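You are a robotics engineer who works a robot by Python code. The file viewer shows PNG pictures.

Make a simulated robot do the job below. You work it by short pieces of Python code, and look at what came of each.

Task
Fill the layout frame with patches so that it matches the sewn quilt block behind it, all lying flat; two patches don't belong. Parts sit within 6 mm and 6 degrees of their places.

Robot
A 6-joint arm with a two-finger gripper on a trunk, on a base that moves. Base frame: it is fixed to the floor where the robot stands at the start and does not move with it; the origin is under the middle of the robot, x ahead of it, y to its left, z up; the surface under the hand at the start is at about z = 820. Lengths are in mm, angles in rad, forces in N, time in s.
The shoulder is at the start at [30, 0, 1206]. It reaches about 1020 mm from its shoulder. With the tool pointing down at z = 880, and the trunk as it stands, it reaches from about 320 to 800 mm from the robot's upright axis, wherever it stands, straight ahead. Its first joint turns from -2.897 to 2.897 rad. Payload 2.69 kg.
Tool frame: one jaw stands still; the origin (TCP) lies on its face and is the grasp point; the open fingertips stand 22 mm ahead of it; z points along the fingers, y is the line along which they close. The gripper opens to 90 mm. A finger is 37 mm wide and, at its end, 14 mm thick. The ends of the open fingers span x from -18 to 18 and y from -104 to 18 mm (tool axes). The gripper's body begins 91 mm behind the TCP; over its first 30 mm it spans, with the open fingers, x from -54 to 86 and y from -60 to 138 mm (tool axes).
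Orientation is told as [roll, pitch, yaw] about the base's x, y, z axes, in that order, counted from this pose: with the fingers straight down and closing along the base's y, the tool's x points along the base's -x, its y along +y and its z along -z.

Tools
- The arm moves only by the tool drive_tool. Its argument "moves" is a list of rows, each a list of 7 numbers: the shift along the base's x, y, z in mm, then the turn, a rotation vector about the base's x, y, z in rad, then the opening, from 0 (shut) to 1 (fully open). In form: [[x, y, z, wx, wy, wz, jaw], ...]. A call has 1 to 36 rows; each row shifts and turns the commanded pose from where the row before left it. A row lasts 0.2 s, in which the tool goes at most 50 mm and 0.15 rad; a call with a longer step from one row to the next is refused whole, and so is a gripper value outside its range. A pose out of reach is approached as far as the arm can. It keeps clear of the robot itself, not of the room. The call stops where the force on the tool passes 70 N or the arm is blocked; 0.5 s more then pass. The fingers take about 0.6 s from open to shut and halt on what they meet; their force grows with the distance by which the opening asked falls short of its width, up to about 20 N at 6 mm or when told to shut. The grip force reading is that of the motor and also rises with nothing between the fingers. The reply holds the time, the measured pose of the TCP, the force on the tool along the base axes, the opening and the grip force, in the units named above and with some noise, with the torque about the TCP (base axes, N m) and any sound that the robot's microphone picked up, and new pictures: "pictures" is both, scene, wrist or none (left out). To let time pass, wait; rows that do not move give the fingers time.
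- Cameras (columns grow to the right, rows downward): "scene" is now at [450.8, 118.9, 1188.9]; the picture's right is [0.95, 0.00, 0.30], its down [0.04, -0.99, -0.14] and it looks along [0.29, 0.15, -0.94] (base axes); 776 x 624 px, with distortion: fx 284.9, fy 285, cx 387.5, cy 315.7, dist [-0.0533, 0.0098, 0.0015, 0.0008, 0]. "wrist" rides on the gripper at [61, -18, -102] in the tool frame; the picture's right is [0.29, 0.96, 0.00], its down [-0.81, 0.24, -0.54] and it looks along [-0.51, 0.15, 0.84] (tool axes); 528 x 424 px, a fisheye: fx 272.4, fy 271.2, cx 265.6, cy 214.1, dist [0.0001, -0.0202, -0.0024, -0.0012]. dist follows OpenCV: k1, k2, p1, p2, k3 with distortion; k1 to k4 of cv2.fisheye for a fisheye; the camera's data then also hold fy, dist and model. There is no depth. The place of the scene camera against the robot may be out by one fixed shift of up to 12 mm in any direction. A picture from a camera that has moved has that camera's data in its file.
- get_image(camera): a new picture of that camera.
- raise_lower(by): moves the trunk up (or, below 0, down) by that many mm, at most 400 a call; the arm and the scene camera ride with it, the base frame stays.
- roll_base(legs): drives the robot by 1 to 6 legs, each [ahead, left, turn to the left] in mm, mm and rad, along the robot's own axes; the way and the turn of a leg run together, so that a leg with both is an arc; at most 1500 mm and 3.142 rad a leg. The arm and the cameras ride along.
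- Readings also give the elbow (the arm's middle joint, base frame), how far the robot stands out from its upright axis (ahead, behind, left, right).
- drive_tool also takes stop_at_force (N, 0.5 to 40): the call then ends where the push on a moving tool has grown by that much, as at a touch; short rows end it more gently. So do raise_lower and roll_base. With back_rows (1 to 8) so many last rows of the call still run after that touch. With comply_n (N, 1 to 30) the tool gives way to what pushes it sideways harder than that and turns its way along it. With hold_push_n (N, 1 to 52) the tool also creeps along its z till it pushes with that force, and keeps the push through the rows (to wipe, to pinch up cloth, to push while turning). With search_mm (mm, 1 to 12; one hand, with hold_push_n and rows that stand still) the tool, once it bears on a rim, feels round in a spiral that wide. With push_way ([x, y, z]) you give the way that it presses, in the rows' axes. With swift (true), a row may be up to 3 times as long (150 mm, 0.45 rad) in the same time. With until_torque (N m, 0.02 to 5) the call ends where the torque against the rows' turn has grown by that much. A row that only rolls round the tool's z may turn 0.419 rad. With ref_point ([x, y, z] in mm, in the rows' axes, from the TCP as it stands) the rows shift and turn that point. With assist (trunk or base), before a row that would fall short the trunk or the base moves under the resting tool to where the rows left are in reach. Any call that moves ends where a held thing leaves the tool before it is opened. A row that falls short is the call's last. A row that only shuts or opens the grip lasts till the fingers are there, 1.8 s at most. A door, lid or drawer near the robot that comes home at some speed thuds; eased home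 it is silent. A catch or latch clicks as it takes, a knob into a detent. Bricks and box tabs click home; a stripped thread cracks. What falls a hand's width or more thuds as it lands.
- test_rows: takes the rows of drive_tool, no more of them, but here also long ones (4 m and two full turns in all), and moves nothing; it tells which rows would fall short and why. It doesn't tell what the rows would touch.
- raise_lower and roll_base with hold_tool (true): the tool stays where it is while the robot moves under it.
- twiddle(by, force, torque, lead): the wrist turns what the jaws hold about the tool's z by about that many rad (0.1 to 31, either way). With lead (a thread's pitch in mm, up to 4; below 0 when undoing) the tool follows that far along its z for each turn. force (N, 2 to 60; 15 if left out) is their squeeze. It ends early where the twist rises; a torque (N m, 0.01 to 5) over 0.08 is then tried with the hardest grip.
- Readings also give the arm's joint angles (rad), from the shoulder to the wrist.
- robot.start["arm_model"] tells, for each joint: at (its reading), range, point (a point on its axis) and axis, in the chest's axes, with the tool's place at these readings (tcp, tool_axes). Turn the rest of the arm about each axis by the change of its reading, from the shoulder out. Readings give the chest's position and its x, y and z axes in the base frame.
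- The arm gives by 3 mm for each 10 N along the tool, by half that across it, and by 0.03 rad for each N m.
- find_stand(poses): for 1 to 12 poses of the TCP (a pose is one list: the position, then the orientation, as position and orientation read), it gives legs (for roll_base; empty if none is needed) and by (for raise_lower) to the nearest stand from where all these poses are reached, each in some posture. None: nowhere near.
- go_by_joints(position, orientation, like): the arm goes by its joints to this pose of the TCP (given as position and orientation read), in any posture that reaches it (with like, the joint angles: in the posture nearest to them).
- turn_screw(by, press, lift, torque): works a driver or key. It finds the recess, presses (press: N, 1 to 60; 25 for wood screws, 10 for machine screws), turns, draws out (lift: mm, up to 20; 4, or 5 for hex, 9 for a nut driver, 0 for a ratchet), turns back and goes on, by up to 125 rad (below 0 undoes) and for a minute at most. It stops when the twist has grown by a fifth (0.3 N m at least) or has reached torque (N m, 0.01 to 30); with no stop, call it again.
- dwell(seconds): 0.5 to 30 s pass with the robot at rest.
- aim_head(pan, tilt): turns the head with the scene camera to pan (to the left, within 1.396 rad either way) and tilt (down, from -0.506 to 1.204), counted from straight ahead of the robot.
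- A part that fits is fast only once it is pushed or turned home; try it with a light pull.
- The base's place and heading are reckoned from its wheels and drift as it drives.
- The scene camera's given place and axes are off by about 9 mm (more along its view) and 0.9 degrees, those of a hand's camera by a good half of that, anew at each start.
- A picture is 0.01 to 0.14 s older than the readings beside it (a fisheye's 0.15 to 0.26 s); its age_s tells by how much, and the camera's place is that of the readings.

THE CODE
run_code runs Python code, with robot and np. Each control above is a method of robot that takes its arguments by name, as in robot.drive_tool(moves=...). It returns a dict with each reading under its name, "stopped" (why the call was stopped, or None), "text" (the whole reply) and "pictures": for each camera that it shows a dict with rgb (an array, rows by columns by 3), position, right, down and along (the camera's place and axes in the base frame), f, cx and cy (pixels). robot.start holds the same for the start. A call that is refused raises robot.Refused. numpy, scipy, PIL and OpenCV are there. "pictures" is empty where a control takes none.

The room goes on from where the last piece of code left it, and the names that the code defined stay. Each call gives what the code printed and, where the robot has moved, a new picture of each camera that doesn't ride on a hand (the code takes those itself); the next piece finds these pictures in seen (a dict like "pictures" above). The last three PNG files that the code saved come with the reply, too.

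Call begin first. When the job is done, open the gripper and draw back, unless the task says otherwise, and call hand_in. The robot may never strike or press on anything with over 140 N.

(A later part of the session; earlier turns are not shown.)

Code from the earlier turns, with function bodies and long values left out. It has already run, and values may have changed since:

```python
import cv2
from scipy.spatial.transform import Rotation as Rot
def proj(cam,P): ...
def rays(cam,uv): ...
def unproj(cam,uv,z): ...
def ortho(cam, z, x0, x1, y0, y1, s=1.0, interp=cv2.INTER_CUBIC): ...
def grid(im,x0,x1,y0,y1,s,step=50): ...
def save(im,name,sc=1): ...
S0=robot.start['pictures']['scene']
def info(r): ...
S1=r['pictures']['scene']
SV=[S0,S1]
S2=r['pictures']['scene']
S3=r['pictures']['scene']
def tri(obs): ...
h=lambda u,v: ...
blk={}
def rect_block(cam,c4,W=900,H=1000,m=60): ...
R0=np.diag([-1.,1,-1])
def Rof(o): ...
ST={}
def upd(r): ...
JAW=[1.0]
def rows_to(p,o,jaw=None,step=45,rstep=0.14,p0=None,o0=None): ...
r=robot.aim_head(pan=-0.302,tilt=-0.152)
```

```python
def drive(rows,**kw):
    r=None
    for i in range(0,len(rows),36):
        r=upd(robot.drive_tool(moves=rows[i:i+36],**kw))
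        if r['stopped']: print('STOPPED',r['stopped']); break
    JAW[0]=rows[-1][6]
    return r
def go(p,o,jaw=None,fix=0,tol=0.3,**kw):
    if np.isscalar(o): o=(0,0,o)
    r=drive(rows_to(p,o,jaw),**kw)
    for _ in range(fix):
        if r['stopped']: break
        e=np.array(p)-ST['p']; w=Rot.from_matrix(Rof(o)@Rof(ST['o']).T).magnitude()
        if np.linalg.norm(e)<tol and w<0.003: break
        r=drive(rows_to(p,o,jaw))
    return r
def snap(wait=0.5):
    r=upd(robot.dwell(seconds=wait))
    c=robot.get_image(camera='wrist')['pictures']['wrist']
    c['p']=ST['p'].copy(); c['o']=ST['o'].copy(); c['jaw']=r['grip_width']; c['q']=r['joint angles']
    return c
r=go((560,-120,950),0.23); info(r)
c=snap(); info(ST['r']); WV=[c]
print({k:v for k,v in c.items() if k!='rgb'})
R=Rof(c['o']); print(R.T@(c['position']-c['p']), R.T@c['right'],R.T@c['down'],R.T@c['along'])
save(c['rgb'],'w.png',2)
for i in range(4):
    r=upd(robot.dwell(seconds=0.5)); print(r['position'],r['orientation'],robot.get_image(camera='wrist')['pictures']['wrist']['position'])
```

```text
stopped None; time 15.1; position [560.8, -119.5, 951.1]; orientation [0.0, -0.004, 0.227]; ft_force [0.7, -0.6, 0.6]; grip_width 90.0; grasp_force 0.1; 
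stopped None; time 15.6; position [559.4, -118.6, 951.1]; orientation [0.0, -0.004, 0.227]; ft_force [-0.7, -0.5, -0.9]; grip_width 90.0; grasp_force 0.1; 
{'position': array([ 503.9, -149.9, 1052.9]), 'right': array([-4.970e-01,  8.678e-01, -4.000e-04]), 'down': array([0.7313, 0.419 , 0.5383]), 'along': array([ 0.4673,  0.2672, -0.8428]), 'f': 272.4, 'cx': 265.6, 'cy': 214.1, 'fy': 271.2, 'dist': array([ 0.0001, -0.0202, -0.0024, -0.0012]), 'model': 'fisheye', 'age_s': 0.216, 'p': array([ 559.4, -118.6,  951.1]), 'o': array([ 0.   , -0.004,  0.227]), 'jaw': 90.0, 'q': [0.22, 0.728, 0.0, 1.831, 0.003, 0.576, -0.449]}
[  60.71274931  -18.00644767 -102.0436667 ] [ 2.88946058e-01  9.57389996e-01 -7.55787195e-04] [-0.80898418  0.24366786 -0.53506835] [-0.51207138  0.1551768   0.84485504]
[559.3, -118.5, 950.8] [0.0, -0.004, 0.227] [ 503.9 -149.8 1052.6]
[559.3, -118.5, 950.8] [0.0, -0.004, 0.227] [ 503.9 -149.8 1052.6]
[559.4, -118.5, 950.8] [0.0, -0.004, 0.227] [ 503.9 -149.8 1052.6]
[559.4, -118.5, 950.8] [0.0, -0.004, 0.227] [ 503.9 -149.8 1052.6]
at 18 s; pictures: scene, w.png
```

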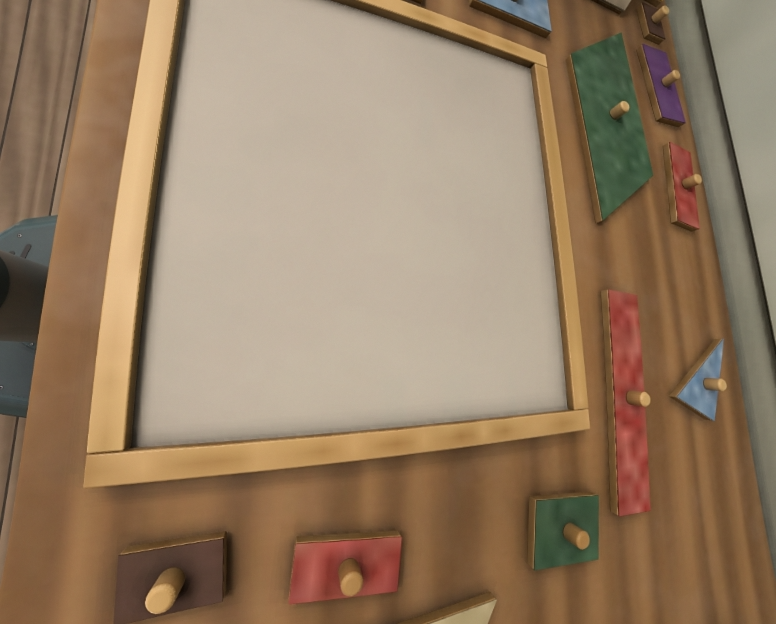

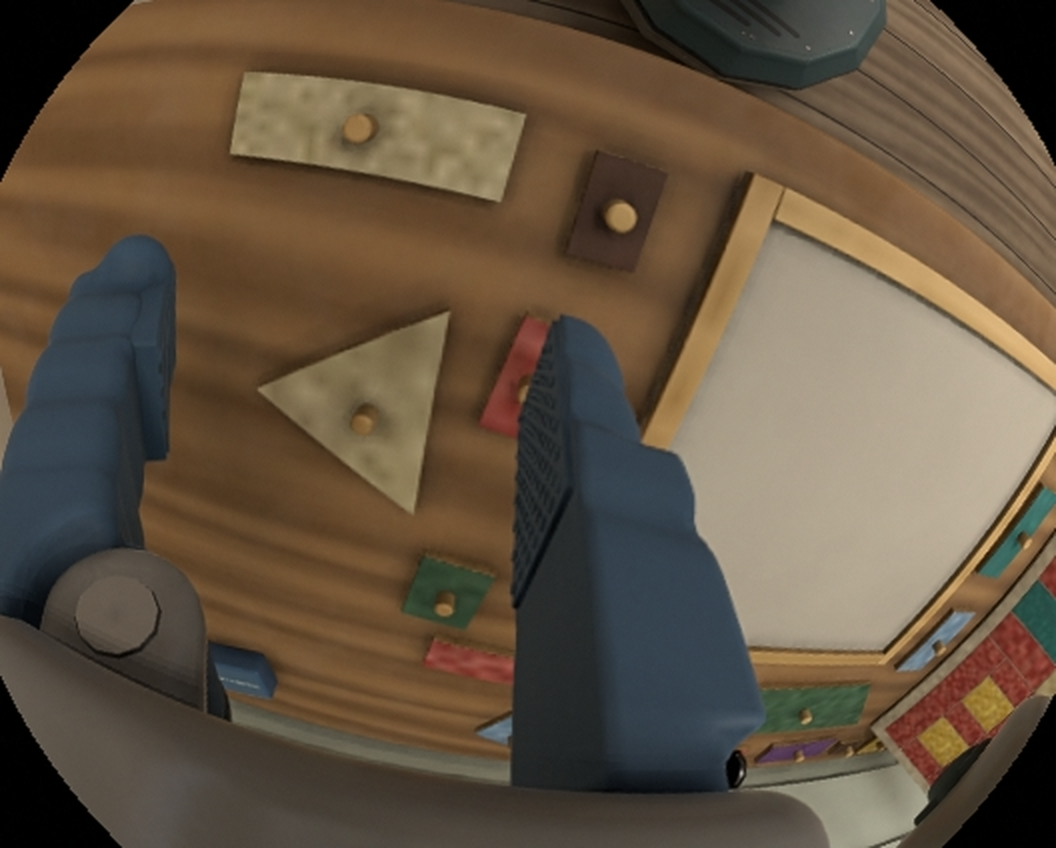

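```python
sc=seen['scene']
print({k:v for k,v in sc.items() if k!='rgb'})
R=Rof(ST['o']); print(R.T@(sc['position']-ST['p']), R.T@sc['right'],R.T@sc['down'],R.T@sc['along'])
R=Rof(robot.start['orientation']); print(R.T@(S0['position']-robot.start['position']), R.T@S0['right'],R.T@S0['down'],R.T@S0['along'])
print(R.T@(S1['position']-robot.start['position']))
print(ST['r']['text'])
```

```text
{'position': array([ 562.2,   17.8, 1009.2]), 'right': array([0.9298, 0.2131, 0.3002]), 'down': array([ 0.2654, -0.9531, -0.1455]), 'along': array([ 0.2551,  0.2149, -0.9427]), 'f': 284.9, 'cx': 387.5, 'cy': 315.7, 'fy': 285.0, 'dist': array([-0.0533,  0.0098,  0.0015,  0.0008,  0.    ]), 'model': 'radial', 'age_s': 0.027}
[-33.63656583 132.1731969  -58.26592022] [-0.95509935 -0.00162349 -0.29638198] [-0.04350866 -0.98837885  0.1456752 ] [-0.29314691  0.15197528  0.94388014]
[-33.16493343 131.3        -58.83313004] [-0.95380636  0.         -0.30031762] [-0.04547804 -0.9885      0.14441924] [-0.29677365  0.1514      0.94282045]
[-27.18618084 165.9        -78.50937251]
time: 17.7
position: [559.4, -118.5, 950.8]
orientation: [0.0, -0.004, 0.227]
ft_force: [-0.1, -0.7, 1.0]
mean force: [-0.24, 0.05, -0.23]
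ft_torque: [0.02, 0.01, -0.01]
grip_width: 90.0
grasp_force: 0.1
joint angles: [0.22, 0.73, 0.0, 1.831, 0.003, 0.576, -0.449]
elbow: [320.9, -66.7, 1482.2]
trunk travel left (down, up): [-275.0, 265.0]
robot x, y, heading: [0.5, 0.2, -0.0]
stands out: [616.0, 270.0, 270.0, 270.0]
chest position: [3.5, -0.6, 1204.6]
chest axes: [[1.0, 0.0, -0.0033], [0.0, 1.0, 0.0007], [0.0033, -0.0007, 1.0]]
head pan, tilt: [-0.302, -0.154]
at 18 s; pictures: none, as the robot has not moved
```

```python
r=upd(robot.aim_head(pan=-0.302,tilt=0.35)); sc=r['pictures']['scene']; info(r); print(r['head pan, tilt'])
R=Rof(ST['o']); print(R.T@(sc['position']-ST['p']), R.T@sc['right'],R.T@sc['down'],R.T@sc['along'])
c=snap(); save(c['rgb'],'w.png',1.5)
```

```text
stopped None; time 19.0; position [559.4, -118.5, 950.8]; orientation [0.0, -0.004, 0.227]; ft_force [0.1, -0.9, -0.3]; grip_width 90.0; grasp_force 0.0; 
[-0.302, 0.349]
[-35.50309164  74.15906239 -51.85840288] [-0.95507685 -0.00172092 -0.29638207] [ 0.10308952 -0.93940456 -0.32691497] [-0.2778981  -0.34274252  0.89731877]
at 20 s; pictures: scene, w.png
```

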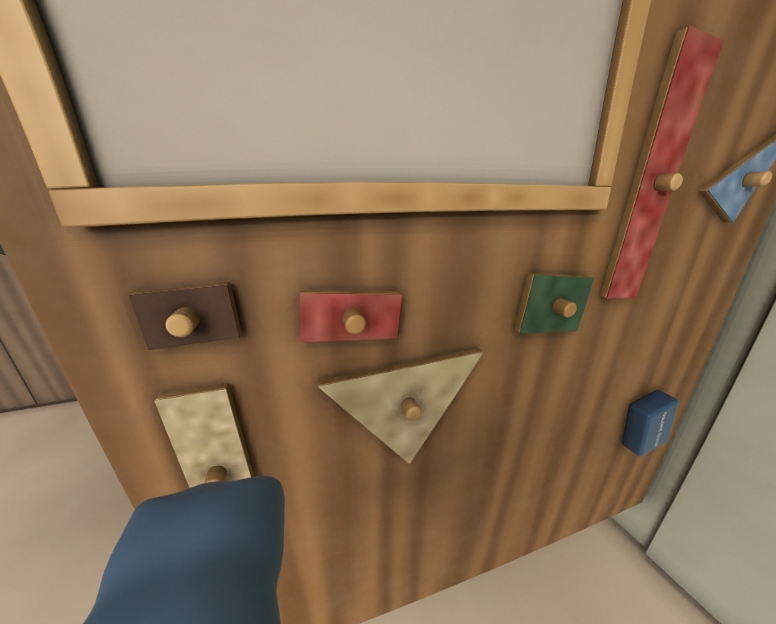

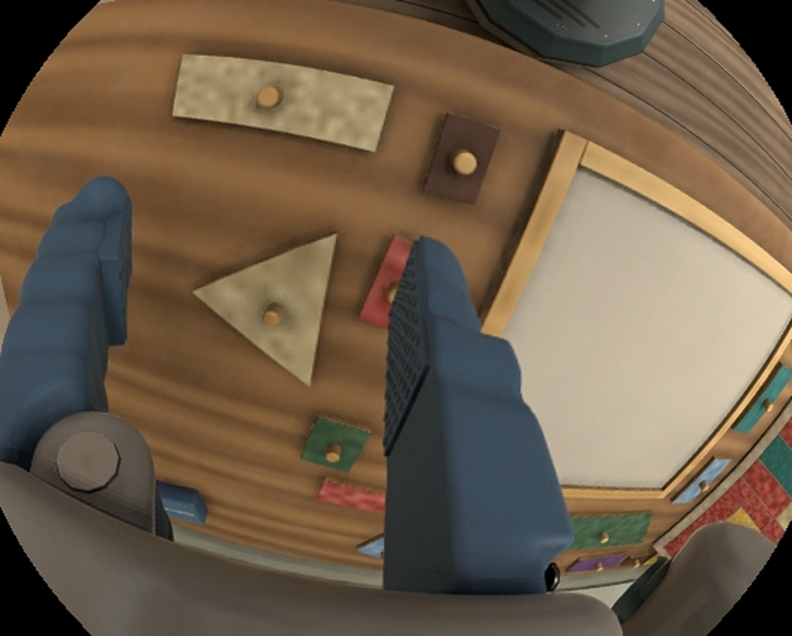

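```python
r=upd(robot.aim_head(pan=0.0,tilt=0.36)); print(r['head pan, tilt'])
def snap2(wait=0.8):
    r=upd(robot.dwell(seconds=wait))
    out={}
    for n in ('wrist','scene'):
        c=robot.get_image(camera=n)['pictures'][n]
        c['p']=ST['p'].copy(); c['o']=ST['o'].copy(); c['jaw']=r['grip_width']; c['q']=r['joint angles']; c['name']=n
        c['base']=r['robot x, y, heading']; c['head']=r['head pan, tilt']
        out[n]=c
    return out
CAL=[]
for p,o in [((560,-120,950),(0,0,0.23)),((620,-130,890),(0,0,0.23)),((620,-100,900),(0,0,-0.6)),((600,-80,920),(0,0,-1.4)),((660,-60,960),(0,0,-0.4)),((660,-60,920),(0,0,1.0)),((620,-100,900),(0,0,1.8)),((600,-60,980),(0,0,1.4))]:
    r=go(p,o); v=snap2(); CAL.append(v); print(p,o,ST['p'],ST['o'],v['scene']['head'])
def mosaic(ims,n,sc=1):
    hgt=max(i.shape[0] for i in ims); w=max(i.shape[1] for i in ims)
    rows=(len(ims)+n-1)//n; M=np.zeros((rows*hgt,n*w,3),np.uint8)
    for k,i in enumerate(ims): M[(k//n)*hgt:(k//n)*hgt+i.shape[0],(k%n)*w:(k%n)*w+i.shape[1]]=i
    return M if sc==1 else cv2.resize(M,None,fx=sc,fy=sc,interpolation=cv2.INTER_AREA)
save(mosaic([v['wrist']['rgb'] for v in CAL],4,0.8),'w.png')
save(mosaic([v['scene']['rgb'] for v in CAL],4,0.55),'s.png')
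```

```text
[0.002, 0.361]
(560, -120, 950) (0, 0, 0.23) [ 560.8 -118.9  950. ] [0.001 0.    0.233] [0.002, 0.361]
(620, -130, 890) (0, 0, 0.23) [ 617.4 -130.3  889.7] [ 0.002 -0.002  0.234] [0.002, 0.361]
(620, -100, 900) (0, 0, -0.6) [ 621.1 -100.8  899.8] [-0.004  0.003 -0.605] [0.002, 0.361]
(600, -80, 920) (0, 0, -1.4) [599.7 -79.3 918.4] [-4.000e-03  1.000e-03 -1.404e+00] [0.002, 0.361]
(660, -60, 960) (0, 0, -0.4) [659.2 -59.6 961.7] [ 0.001 -0.006 -0.393] [0.002, 0.361]
(660, -60, 920) (0, 0, 1.0) [661.1 -61.7 920.9] [0.    0.003 0.997] [0.002, 0.361]
(620, -100, 900) (0, 0, 1.8) [620.8 -99.5 898.5] [ 1.000e-03 -6.000e-03  1.798e+00] [0.002, 0.361]
(600, -60, 980) (0, 0, 1.4) [597.7 -57.7 979.2] [0.003 0.009 1.405] [0.002, 0.361]
at 40 s; pictures: scene, w.png, s.png
```

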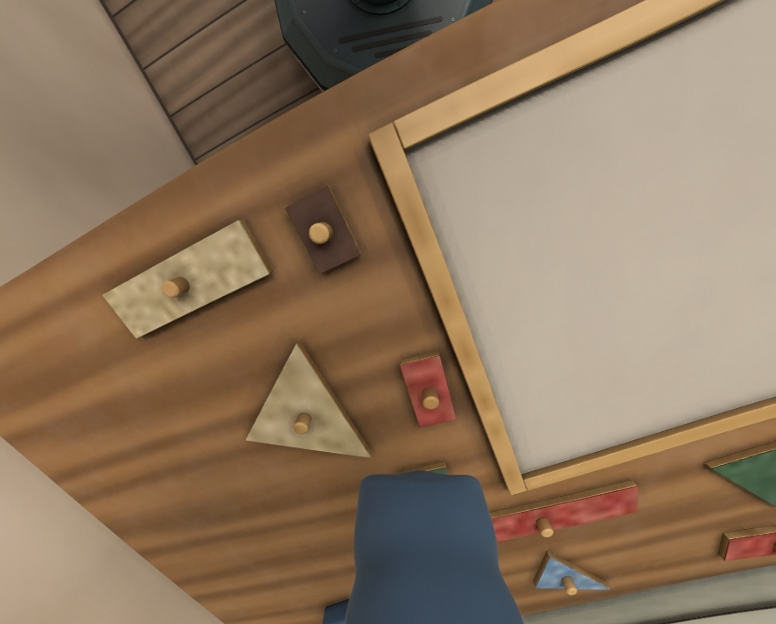

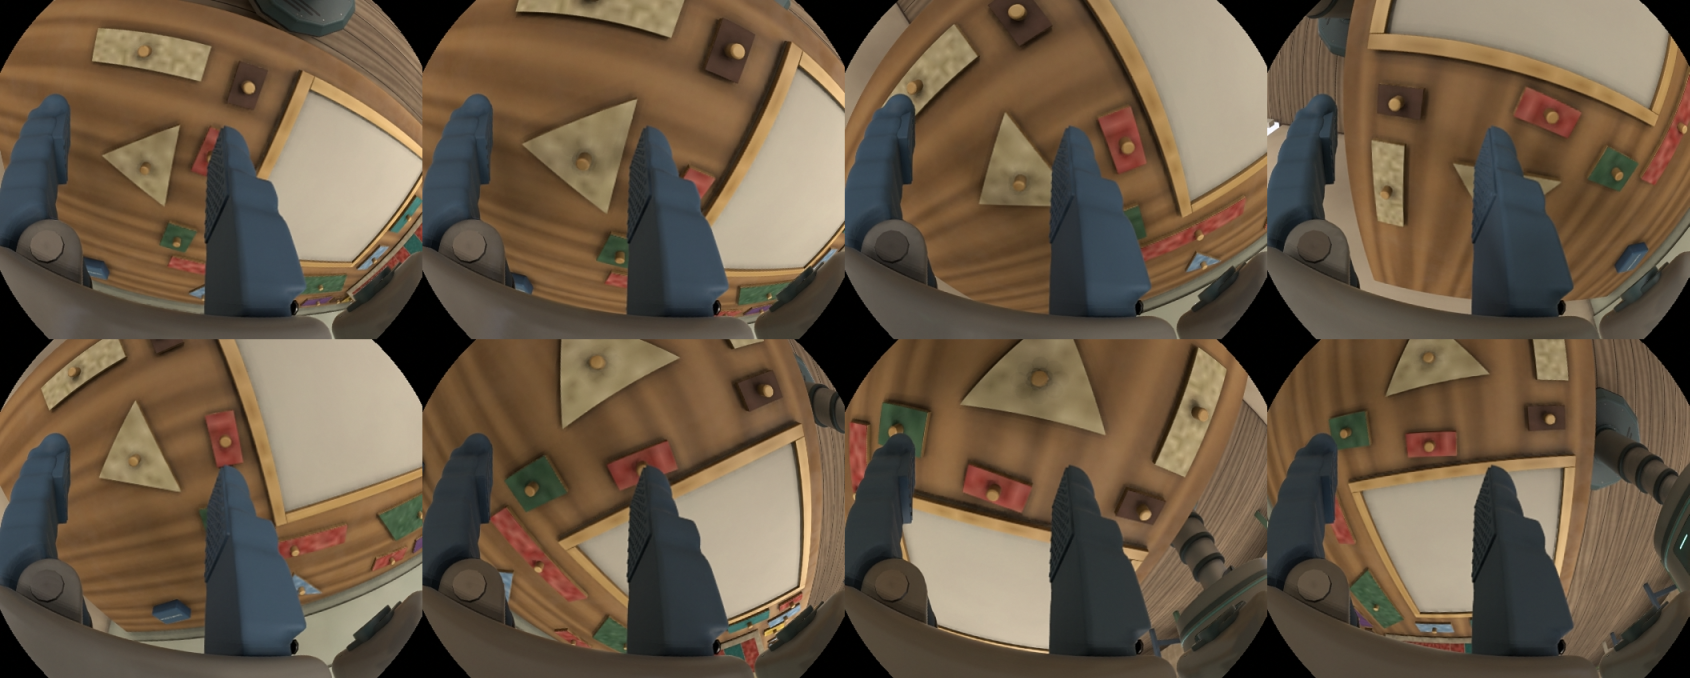

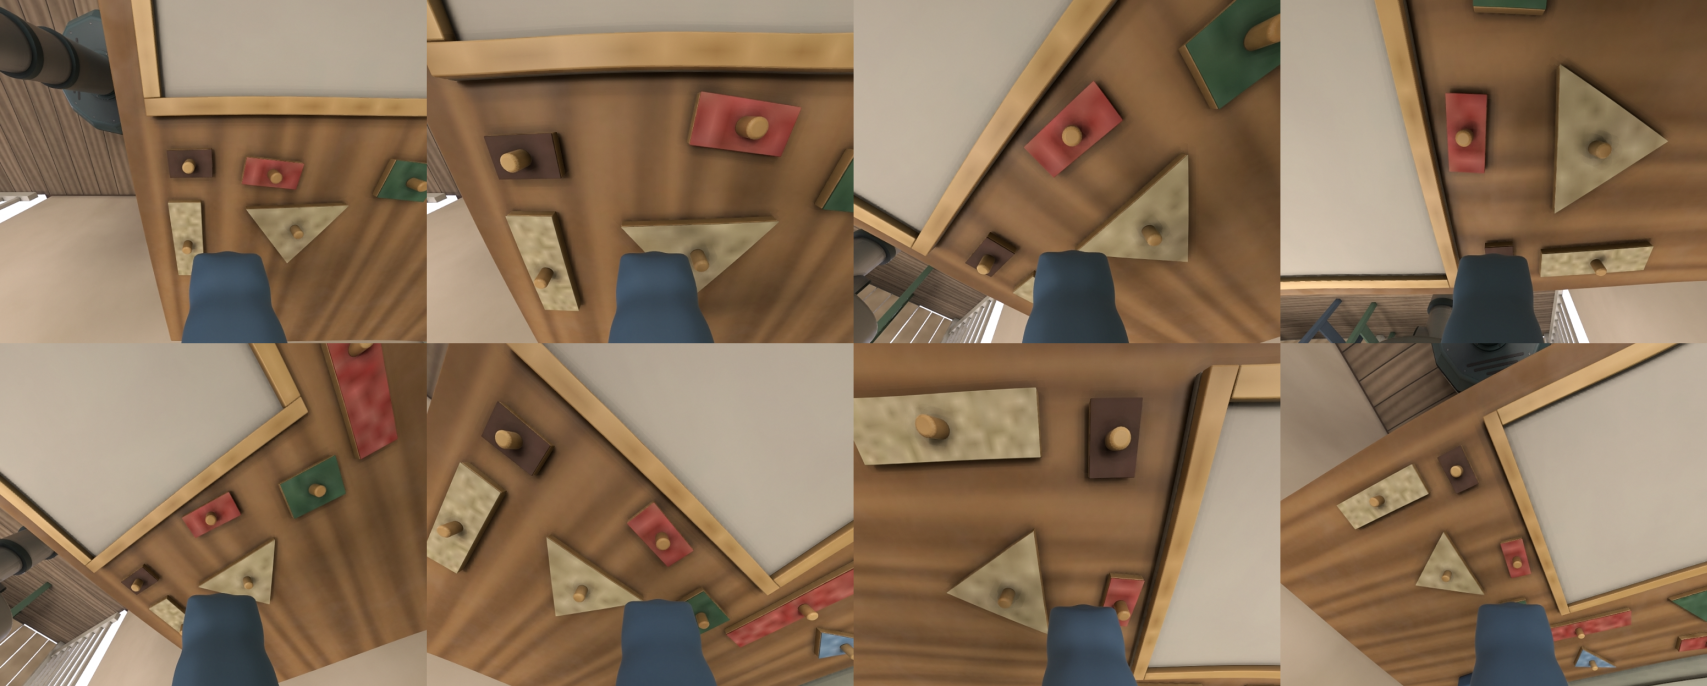

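```python
from scipy.optimize import least_squares
# nominal mounts in tool frame
def mount(name,views):
    ts=[];Rs=[]
    for v in views:
        c=v[name];R=Rof(c['o']); ts.append(R.T@(c['position']-c['p'])); Rs.append(R.T@np.stack([c['right'],c['down'],c['along']],1))
    print(name,np.mean(ts,0),np.std(ts,0))
    return np.mean(ts,0),Rot.from_matrix(np.array(Rs)).mean().as_matrix()
NOM={n:mount(n,CAL) for n in ('wrist','scene')}
def toolpose(v):
    # finer orientation from the camera axes (4 digits)
    Rs=[v[n]['axes0']@NOM[n][1].T if 'axes0' in v[n] else np.stack([v[n]['right'],v[n]['down'],v[n]['along']],1)@NOM[n][1].T for n in ('wrist',)]
    return v['wrist']['p'],Rot.from_matrix(Rs[0]).as_matrix()
CX={'wrist':np.zeros(6),'scene':np.zeros(6)}
def camof(v,n,cx=None,dp=None,pose=None):
    cx=CX[n] if cx is None else cx
    p,R=toolpose(v) if pose is None else pose
    if dp is not None:
        p=p+dp[:3]; R=Rot.from_rotvec(dp[3:]).as_matrix()@R
    t,Rc=NOM[n]; A=R@Rot.from_rotvec(cx[3:6]).as_matrix()@Rc
    c=dict(v[n]); c['position']=p+R@(t+cx[:3]); c['right'],c['down'],c['along']=A.T
    return c
so={0:{'A':(246,209),'B':(347,205),'C':(286,263)},1:{'A':(621,227),'B':(778,221)},2:{'B':(1188,154),'C':(1189,261)},3:{'A':(1555,213),'B':(1560,65),'C':(1667,141)},4:{'A':(199,586),'B':(275,539),'C':(270,603)},5:{'A':(547,536),'C':(555,615)},6:{'A':(1034,531),'C':(946,592)},7:{'A':(1444,533),'B':(1484,594),'C':(1415,585)}}
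wo={0:{'A':(179,125),'B':(165,205),'C':(103,156)},1:{'A':(637,99),'B':(608,212),'C':(523,145)},2:{'A':(1005,112),'C':(979,204)},3:{'A':(1453,163),'B':(1560,182)},4:{'A':(135,401),'B':(180,491),'C':(99,478)},5:{'A':(680,357),'B':(562,428)},6:{'A':(1105,434),'B':(961,404)},7:{'A':(1489,373),'B':(1386,395)}}
obs=[]
for n,O,s,(w,hh) in (('scene',so,0.55,(776,624)),('wrist',wo,0.8,(528,424))):
    for k,d in O.items():
        for pn,(u,v) in d.items(): obs.append((k,n,'ABC'.index(pn),np.array([(u+.5)/s-.5-(k%4)*w,(v+.5)/s-.5-(k//4)*hh])))
def res(x):
    cx={'wrist':x[:6],'scene':x[6:12]}; P=np.c_[x[12:18].reshape(3,2),np.full(3,x[18])]
    r=[proj(camof(CAL[k],n,cx[n]),P[i])-uv for k,n,i,uv in obs]
    return np.r_[np.ravel(r),x[:3]/5,x[3:6]/0.01,x[6:9]/9,x[9:12]/0.016]
x0=np.r_[np.zeros(12),600,-142,715,-110,680,-213,826]
f=least_squares(res,x0,x_scale=np.r_[[1,1,1,.003,.003,.003]*2,np.ones(7)])
print(f.x.round(4), np.std(f.fun[:-12])); print(f.fun[:-12].round(1))
CX={'wrist':f.x[:6].copy(),'scene':f.x[6:12].copy()}
B=(440,860,-320,120)
save(mosaic([grid(ortho(camof(CAL[k],n),f.x[18],*B,1.2),*B,1.2) for k,n in ((0,'wrist'),(4,'wrist'),(7,'wrist'),(0,'scene'),(4,'scene'),(7,'scene'))],3),'o.png')
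```

```text
wrist [  60.90900347  -18.16601275 -102.05967681] [1.02032651 0.70321662 0.94792791]
scene [ 1.82788247e-02  7.29875206e+01 -4.67244983e+01] [0.60746536 0.50970058 0.55357853]
[-3.235100e+00  2.108700e+00 -1.954000e+00  6.700000e-03  1.400000e-03
 -7.400000e-03  3.470000e+00  9.284500e+00  9.603500e+00  1.050000e-02
  9.600000e-03  1.250000e-02  5.989734e+02 -1.372784e+02  7.193224e+02
 -1.039322e+02  6.841475e+02 -2.109746e+02  8.264119e+02] 1.9727418372890344
[-1.2  0.3 -0.7 -0.8  0.7 -1.7  2.1  0.1 -1.4 -0.7 -3.1  1.4 -2.4 -1.5
  3.6 -0.3  3.1  1.7  2.9 -1.4  1.8  3.   0.2  2.7  0.8  2.1 -1.5  0.7
  1.5 -0.2 -4.  -3.3  0.2 -0.6 -2.6 -0.9 -0.3  0.8  0.9  0.4  1.7  0.4
 -0.7  2.  -0.7 -1.5  1.6  1.8 -1.8  3.4 -0.6 -1.3  3.8 -2.9  1.3 -2.2
  0.8 -2.7  3.5 -1.9  1.8 -2.2  1.9  0.5  0.1 -2.3 -0.1  2.6  0.6  1.6
 -3.   1.6 -5.2  0.4 -2.3  1.2 -3.1  1.3]
at 40 s; pictures: o.png
```

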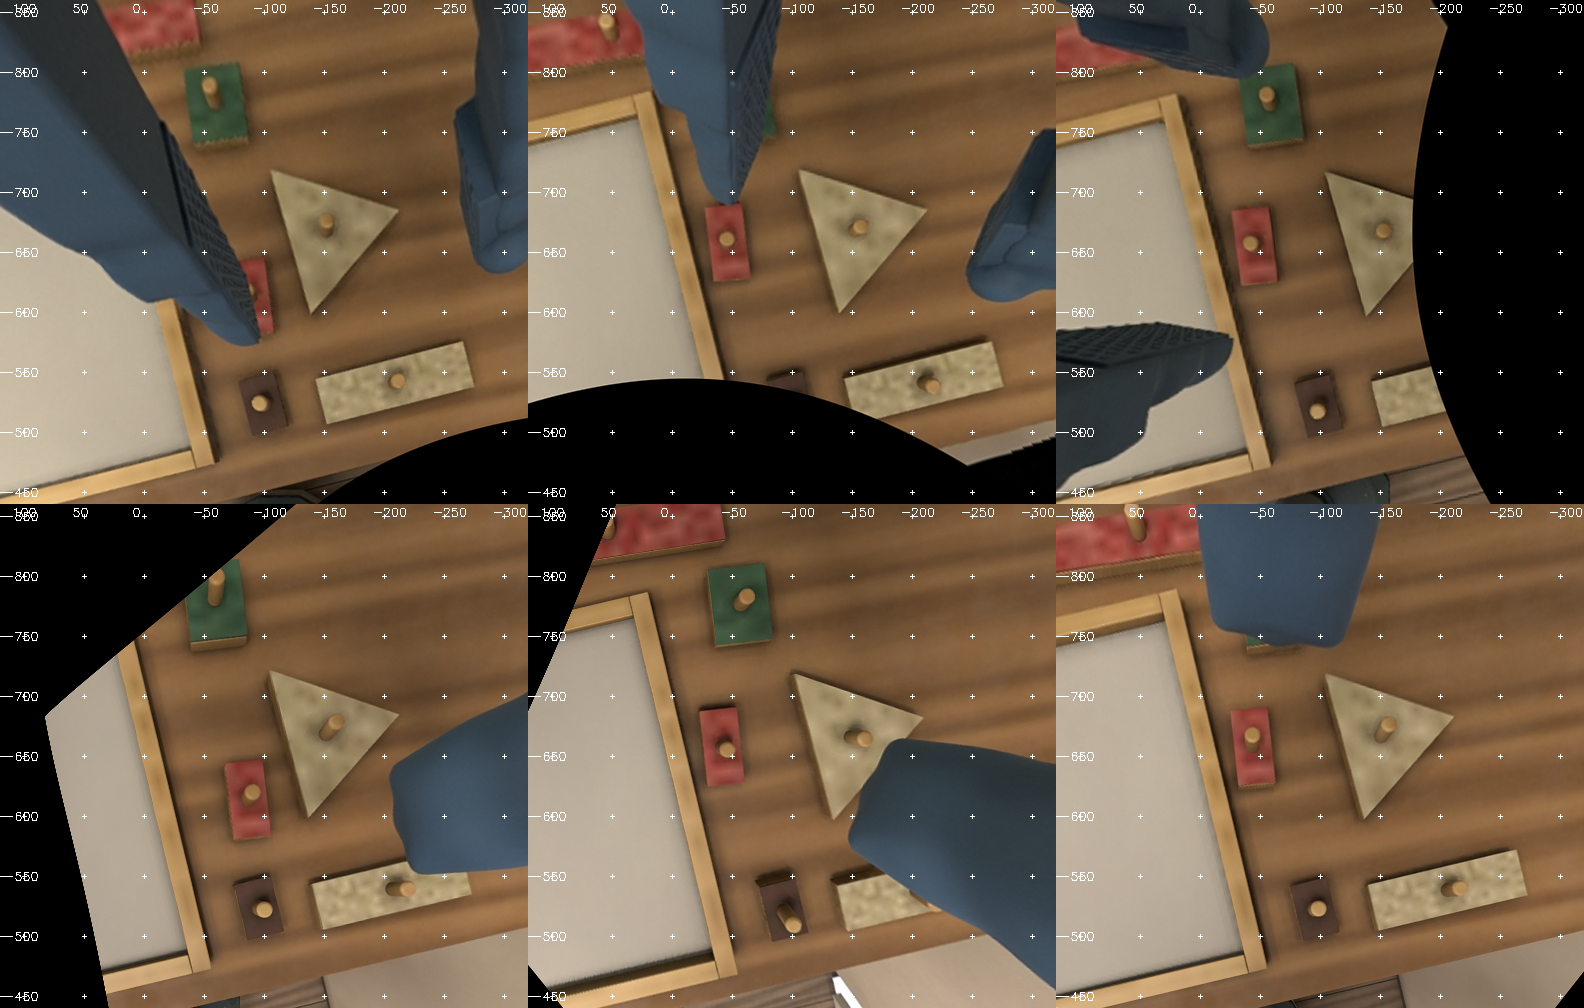

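```python
for v in CAL:
    out=[]
    for n in ('wrist','scene'):
        c=v[n];R=Rof(c['o']); A=np.stack([c['right'],c['down'],c['along']],1)
        out+= [ (R@(R.T@(c['position']-c['p'])-NOM[n][0])).round(1), (1000*Rot.from_matrix(A@NOM[n][1].T@R.T).as_rotvec()).round(1)]
    print(*out)
for i in range(4):
    v=snap2(0.5); c=v['wrist']; print(c['p'],c['o'],c['position'],v['scene']['position'])
B=(520,780,-200,40)
save(mosaic([grid(ortho(camof(CAL[k],n),826,*B,2),*B,2) for k,n in ((0,'scene'),(1,'scene'),(2,'scene'))],3),'o.png')
```

```text
[-1.  -1.4 -0.5] [ 0.8 -1.4  0.8] [-0.9 -0.5 -0.5] [ 0.4 -1.6  0.7]
[ 1.   0.2 -0.8] [-0.2  0.3  2.2] [ 0.8  0.1 -0.6] [-0.9  0.2 -0.2]
[-1.   0.9  1.6] [ 0.6  0.5 -0.3] [-0.2  0.7 -0.2] [ 0.7 -0.1  0.3]
[ 0.5 -0.9  0. ] [-3.1 -1.3  2.1] [-0.4 -0.1  0.5] [-1.4 -0.2  3.1]
[ 0.8  0.1 -0.8] [ 0.   1.4 -2.4] [ 0.4 -0.7  0.1] [-0.2  1.6 -2.4]
[-0.5  1.5 -1.2] [ 1.3 -1.4 -0.2] [-0.5  0.8 -0.7] [ 0.7 -0.3 -0.9]
[0.  0.1 1. ] [-1.6  0.2 -1.8] [-0.6  0.   0.8] [-1.9  1.   0.2]
[ 0.8 -1.4  0.8] [-2.7 -0.4 -0.5] [ 0.6 -0.6  0.7] [-0.3 -0.4 -0.8]
[597.7 -57.7 979.2] [0.003 0.009 1.405] [ 606.8 -121.3 1082.5] [ 526.5  -45.9 1026.8]
[597.7 -57.7 979.2] [0.003 0.009 1.405] [ 606.8 -121.3 1082.5] [ 526.5  -45.9 1026.8]
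[597.7 -57.7 979.2] [0.003 0.009 1.405] [ 606.8 -121.3 1082.5] [ 526.5  -45.9 1026.8]
[597.7 -57.7 979.2] [0.003 0.009 1.405] [ 606.8 -121.3 1082.5] [ 526.5  -45.9 1026.8]
at 42 s; pictures: scene, o.png
```

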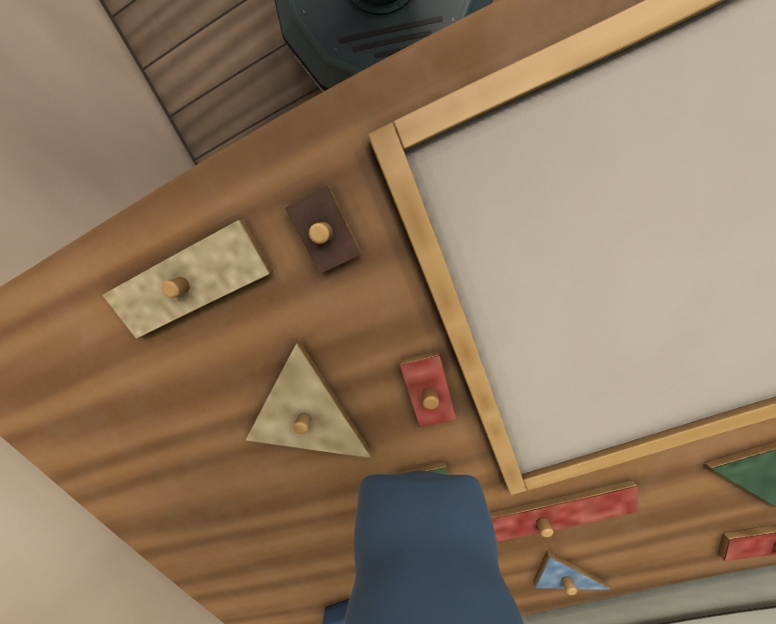

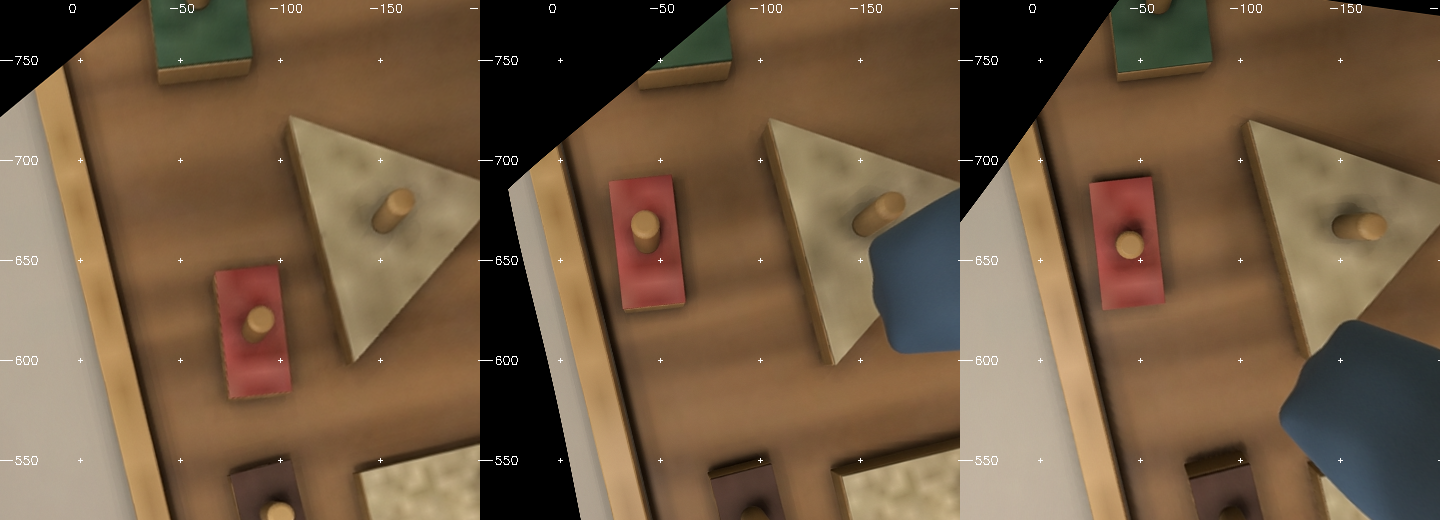

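```python
CMD={'p':ST['p'].copy(),'o':ST['o'].copy()}
def go(p,o,jaw=None,step=45,rstep=0.14,**kw):
    if np.isscalar(o): o=(0,0,o)
    r=drive(rows_to(p,o,jaw,step,rstep,CMD['p'],CMD['o']),**kw)
    if r['stopped']: CMD['p']=ST['p'].copy(); CMD['o']=ST['o'].copy()
    else: CMD['p']=np.array(p,float); CMD['o']=np.array(o,float)
    return r
def jaw(w,n=1):
    return drive([[0,0,0,0,0,0,w/90.]]*n)
r=go((600,130,890),0.23); info(r)
JV={}
for w in (90,32,26,12):
    r=jaw(w,2); JV[w]=snap2(); info(ST['r'])
save(mosaic([JV[w]['wrist']['rgb'] for w in JV],2,1.5),'w.png')
```

```text
stopped None; time 45.2; position [601.8, 128.7, 891.6]; orientation [-0.004, -0.004, 0.225]; ft_force [-0.6, 0.6, 0.6]; grip_width 90.0; grasp_force 0.0; 
stopped None; time 46.9; position [601.4, 129.0, 891.9]; orientation [-0.004, -0.004, 0.226]; ft_force [-1.2, -0.2, 0.2]; grip_width 90.0; grasp_force 0.1; 
stopped None; time 48.9; position [601.6, 129.5, 891.6]; orientation [-0.005, 0.002, 0.226]; ft_force [0.1, 0.5, 0.3]; grip_width 31.5; grasp_force 0.0; 
stopped None; time 50.5; position [601.2, 128.6, 890.7]; orientation [-0.007, 0.004, 0.226]; ft_force [0.4, 0.2, 0.4]; grip_width 25.8; grasp_force 0.1; 
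stopped None; time 52.3; position [601.6, 128.6, 890.9]; orientation [-0.006, -0.009, 0.224]; ft_force [-0.3, 0.0, -0.5]; grip_width 11.6; grasp_force 0.0;
at 52 s; pictures: scene, w.png
```

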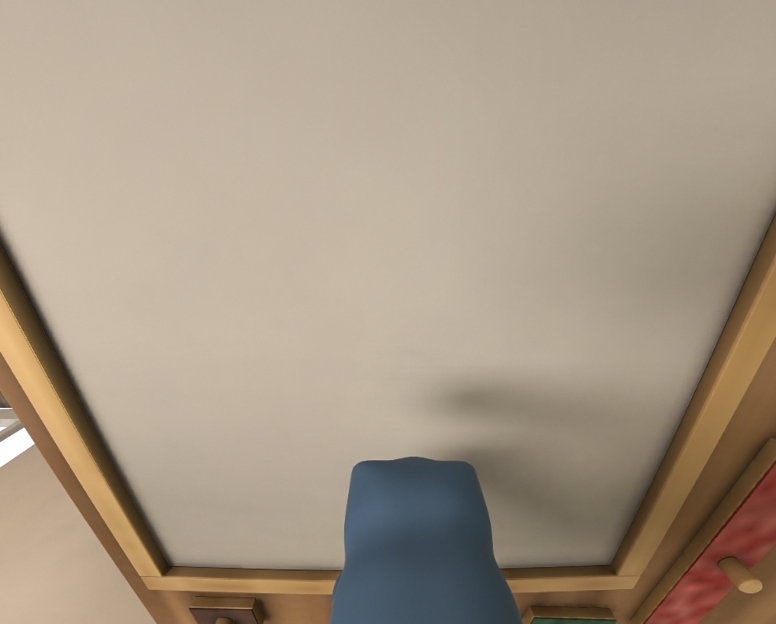

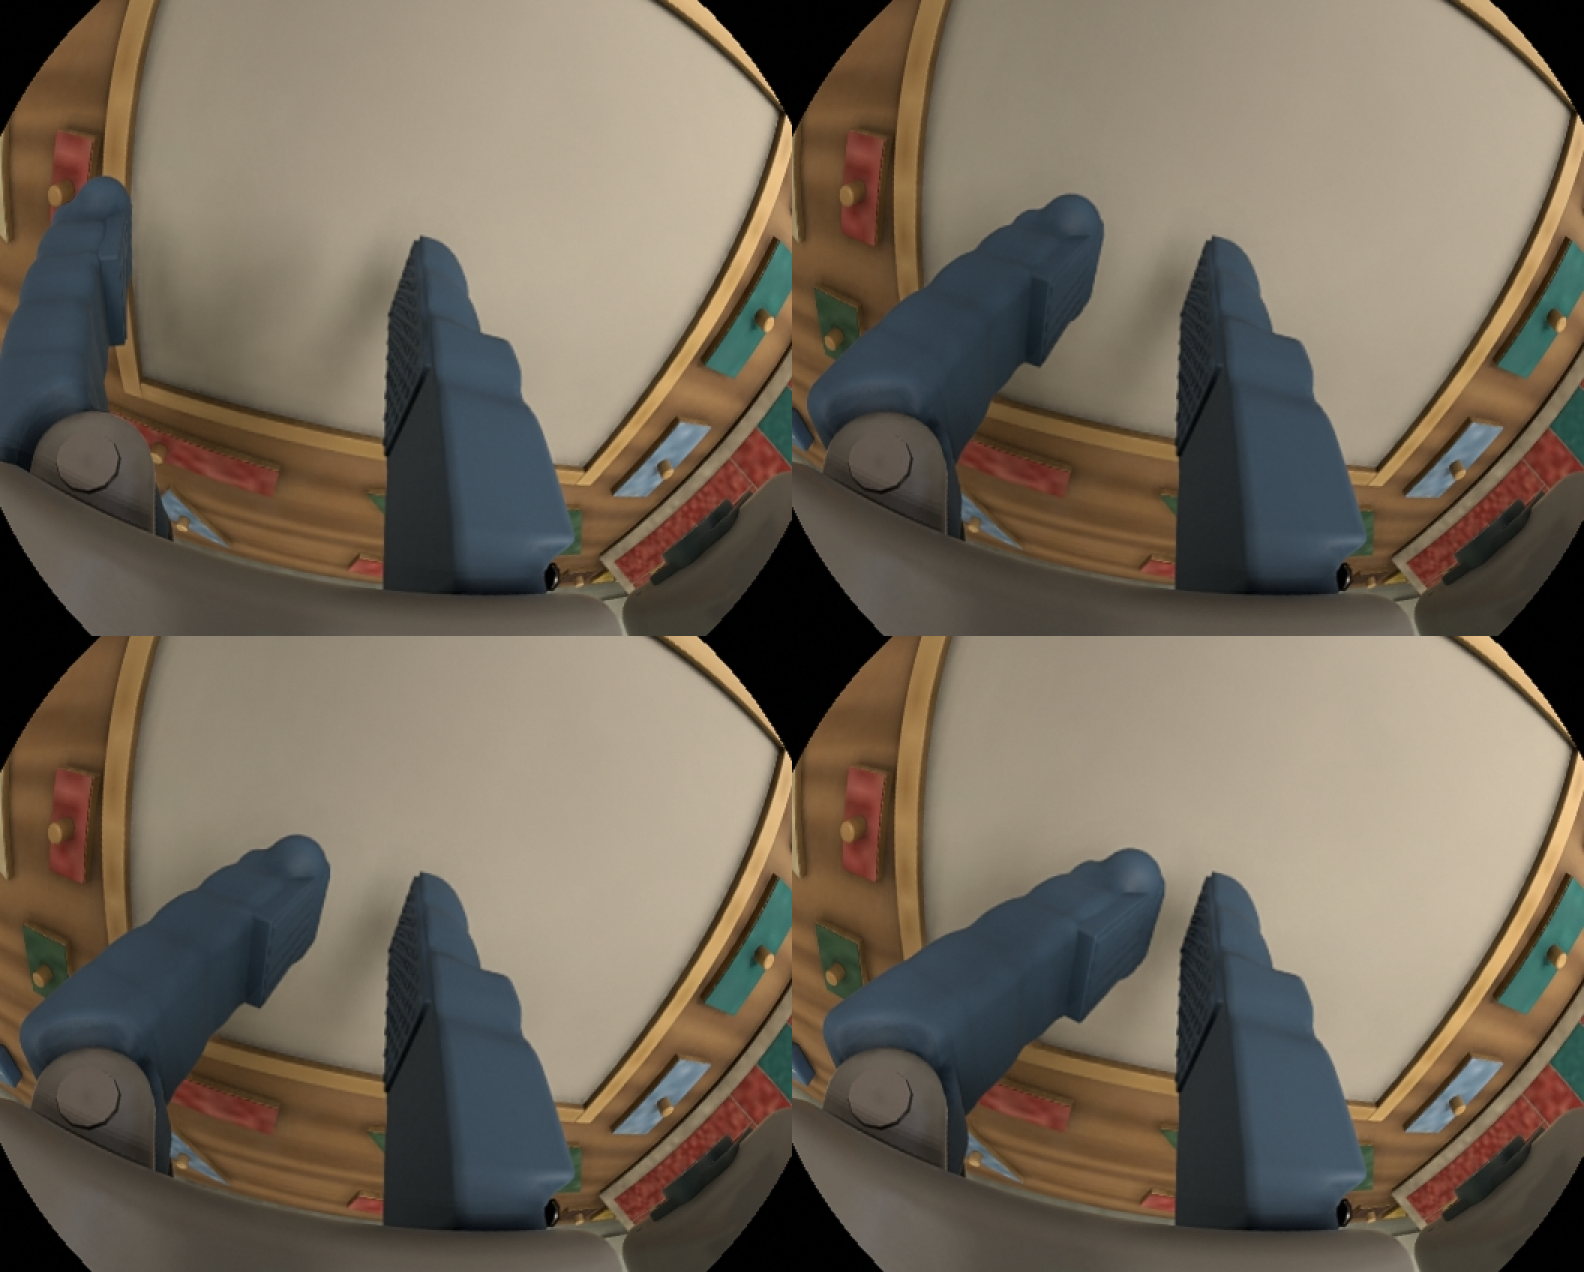

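```python
from scipy.ndimage import map_coordinates, gaussian_filter1d
def polymask(shape,polys,dil=0):
    m=np.zeros(shape,np.uint8)
    for p in polys: cv2.fillPoly(m,[np.int32(np.round(p))],1)
    if dil: m=cv2.dilate(m,cv2.getStructuringElement(cv2.MORPH_ELLIPSE,(2*dil+1,2*dil+1)))
    return m>0
def bluemask(rgb):
    f=rgb.astype(float); m=((f[...,2]>f[...,0]-4)&(f.sum(-1)<400)).astype(np.uint8)
    return m
wfix=np.array([(421,235),(445,240),(462,265),(470,305),(482,333),(508,338),(520,370),(522,398),(540,430),(574,535),(572,556),(560,595),(383,595),(384,440),(387,330),(392,300)])/1.5
wbody=np.array([(0,455),(30,455),(45,422),(85,408),(130,420),(152,460),(160,500),(172,540),(260,570),(383,588),(600,595),(640,575),(690,510),(740,480),(792,465),(792,640),(0,640)])/1.5
wm={90:np.array([(105,174),(125,182),(133,215),(132,270),(127,345),(110,350),(112,420),(0,470),(0,350),(25,270),(45,220),(70,190)])/1.5,
    32:(np.array([(1072,192),(1095,202),(1105,230),(1090,300),(1042,368),(1025,365),(965,450),(960,520),(800,450),(806,395),(860,335),(940,270),(1000,225)])-[792,0])/1.5,
    26:(np.array([(297,832),(322,845),(331,872),(316,940),(262,1010),(245,1005),(170,1095),(165,1160),(20,1080),(18,1020),(90,960),(170,905),(230,865)])-[0,636])/1.5,
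    12:(np.array([(1130,846),(1155,858),(1167,888),(1140,970),(1082,1025),(1062,1020),(970,1105),(960,1160),(820,1080),(822,1015),(900,960),(990,910),(1070,866)])-[792,636])/1.5}
sfix=np.array([(352,460),(415,453),(478,459),(491,510),(496,555),(525,624),(330,624),(333,580),(342,560),(343,510)])
yy,xx=np.mgrid[:424,:528]; wcirc=np.hypot(xx-265.6,yy-214.1)>280
def occl(c):
    if c['name']=='scene': m=polymask((624,776),[sfix],4)
    else:
        k=min(wm,key=lambda k:abs(k-c['jaw'])); m=polymask((424,528),[wfix,wbody,wm[k]],3 if abs(k-c['jaw'])<2 else 8)|wcirc
    m=m.copy(); m[:3]=m[-3:]=True; m[:,:3]=m[:,-3:]=True
    return m
def lab(c):
    L=cv2.cvtColor(c['rgb'].astype(np.float32)/255,cv2.COLOR_RGB2Lab); return L
def samp(L,uv):
    sh=uv.shape[:-1]; u=uv.reshape(-1,2)
    return np.stack([map_coordinates(L[...,k],[u[:,1],u[:,0]],order=1,mode='nearest') for k in range(L.shape[2])],-1).reshape(sh+(L.shape[2],))
def ccw(P):
    P=np.array(P,float); a=np.sum(P[:,0]*np.roll(P[:,1],-1)-P[:,1]*np.roll(P[:,0],-1)); return a>0
def knobmask(c,knobs,shape,r=7.0,hgt=22):
    m=np.zeros(shape,np.uint8); a=np.linspace(0,2*np.pi,16,endpoint=False)
    for K in knobs:
        ring=np.c_[K[0]+r*np.cos(a),K[1]+r*np.sin(a),np.full(16,K[2])]
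        uv=proj(c,np.r_[ring,ring+[0,0,hgt]])
        if np.abs(uv).max()<3000: cv2.fillConvexPoly(m,cv2.convexHull(np.int32(np.round(uv))),1)
    return cv2.dilate(m,np.ones((3,3),np.uint8))>0
def find_edges(c,L,mask,V,R=5,sp=3.0,end=3.0,col=None,edges=None,flip=False,W=np.array([1,1.5,1.5])):
    """V: Nx3 polygon (counter-clockwise from above). returns list of (edge, t, uv, normal, strength)"""
    out=[]; ts=np.arange(-R-3,R+3.01,0.25); n=len(V)
    for i in (range(n) if edges is None else edges):
        A,Bv=V[i],V[(i+1)%n]; ln=np.linalg.norm(Bv-A); d=(Bv-A)/ln; no=np.array([d[1],-d[0],0])*(-1 if flip else 1)
        s=np.arange(end,ln-end+1e-6,sp); 
        if len(s)==0: continue
        s+= (ln-end-s[-1])/2
        P=A+s[:,None]*d; u=proj(c,P); tg=proj(c,P+d*0.5)-u; uo=proj(c,P+no*0.5)-u
        ok=(u[:,0]>5)&(u[:,1]>5)&(u[:,0]<mask.shape[1]-6)&(u[:,1]<mask.shape[0]-6)&(np.linalg.norm(tg,axis=1)>1e-3)
        if not ok.any(): continue
        s,u,tg,uo=s[ok],u[ok],tg[ok],uo[ok]
        tg/=np.linalg.norm(tg,axis=1,keepdims=True); nn=np.c_[tg[:,1],-tg[:,0]]; sg=np.sign((nn*uo).sum(1)); nn*=sg[:,None]
        pxmm=np.abs((nn*uo).sum(1))*2
        G=u[:,None,None,:]+ts[None,:,None,None]*nn[:,None,None,:]+np.array([-2,-1,0,1,2.])[None,None,:,None]*tg[:,None,None,:]
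        prof=samp(L,G).mean(2)*W
        gi=np.clip(np.round(G[:,:,2]).astype(int),0,[mask.shape[1]-1,mask.shape[0]-1]); mk=mask[gi[...,1],gi[...,0]]
        g=np.linalg.norm(gaussian_filter1d(prof,2.0,axis=1,order=1),axis=-1)*4
        for k in range(len(s)):
            gg=g[k]; idx=np.where((gg[1:-1]>=gg[:-2])&(gg[1:-1]>gg[2:]))[0]+1
            idx=[j for j in idx if abs(ts[j])<=R and not mk[k,max(0,j-8):j+8].any()]
            if not idx: continue
            best=None
            for j in idx:
                sc=min(gg[j],12)*np.exp(-0.5*(ts[j]/(R*1.0))**2)
                if col is not None:
                    ci=prof[k,max(0,j-12):max(1,j-5)].mean(0)/W; dc=np.linalg.norm((ci-col)*[0.35,1,1]); sc*=np.exp(-0.5*(dc/7)**2)
                    co=prof[k,j+5:j+11].mean(0)/W; do=np.linalg.norm((co-col)*[0.35,1,1]); sc*=min(1,do/8)
                if best is None or sc>best[0]: best=(sc,j)
            sc,j=best
            if sc<1.5: continue
            den=gg[j-1]-2*gg[j]+gg[j+1]; t=ts[j]+0.25*0.5*(gg[j-1]-gg[j+1])/den
            out.append((i,s[k]/ln,u[k]+t*nn[k],nn[k],sc,pxmm[k]))
    return out
def patchcol(c,L,mask,V):
    cen=V.mean(0); w=np.random.RandomState(0).dirichlet(np.ones(len(V))*0.8,400)@V; w=cen+(w-cen)*0.85
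    u=proj(c,w); ok=(u[:,0]>3)&(u[:,1]>3)&(u[:,0]<mask.shape[1]-4)&(u[:,1]<mask.shape[0]-4)
    u=u[ok]
    if len(u): u=u[~mask[np.int32(u[:,1]),np.int32(u[:,0])]]
    return np.median(samp(L,u),0) if len(u)>15 else None
OB={'ctri':[(599,-137.3),(684.1,-211),(719.3,-104)],
    'crect':[(506,-150),(535,-273),(573,-264),(544,-141)],
    'brown':[(497,-87),(503,-117),(550,-108),(544,-78)],
    'red':[(626,-32),(628,-63),(691,-56),(689,-25)],
    'green':[(745,-39),(750,-85),(809,-79),(804,-33)]}
OB={k:np.array(v,float) for k,v in OB.items()}; print([ccw(v) for v in OB.values()])
ZP=826.4
def draw(c,E,polys=(),sc=2):
    im=cv2.resize(c['rgb'],None,fx=sc,fy=sc,interpolation=cv2.INTER_CUBIC)
    for V in polys:
        pts=np.concatenate([np.linspace(V[i],V[(i+1)%len(V)],20) for i in range(len(V))]); u=proj(c,pts)
        if np.abs(u).max()<5000: cv2.polylines(im,[np.int32(((u+.5)*sc-.5)*16)],True,(0,255,255),1,cv2.LINE_AA,4)
    for e in E: cv2.circle(im,tuple(np.int32(((e[2]+.5)*sc-.5)*16)),20,(255,0,255),-1,cv2.LINE_AA,4)
    return im
ims=[]
for n in ('wrist','scene'):
    c=camof(CAL[2],n); L=lab(c); E=[];Vs=[]
    m=occl(c)|knobmask(c,[np.r_[v.mean(0),ZP] for v in OB.values()],L.shape[:2])
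    for k,v in OB.items():
        V=np.c_[v,np.full(len(v),ZP)]; col=patchcol(c,L,m,V); Vs.append(V)
        if col is not None: E+=find_edges(c,L,m,V,R=8,col=col)
    save(draw(c,E,Vs),n[0]+'.png')
```

```text
[np.True_, np.True_, np.True_, np.True_, np.True_]
at 52 s; pictures: w.png, s.png
```

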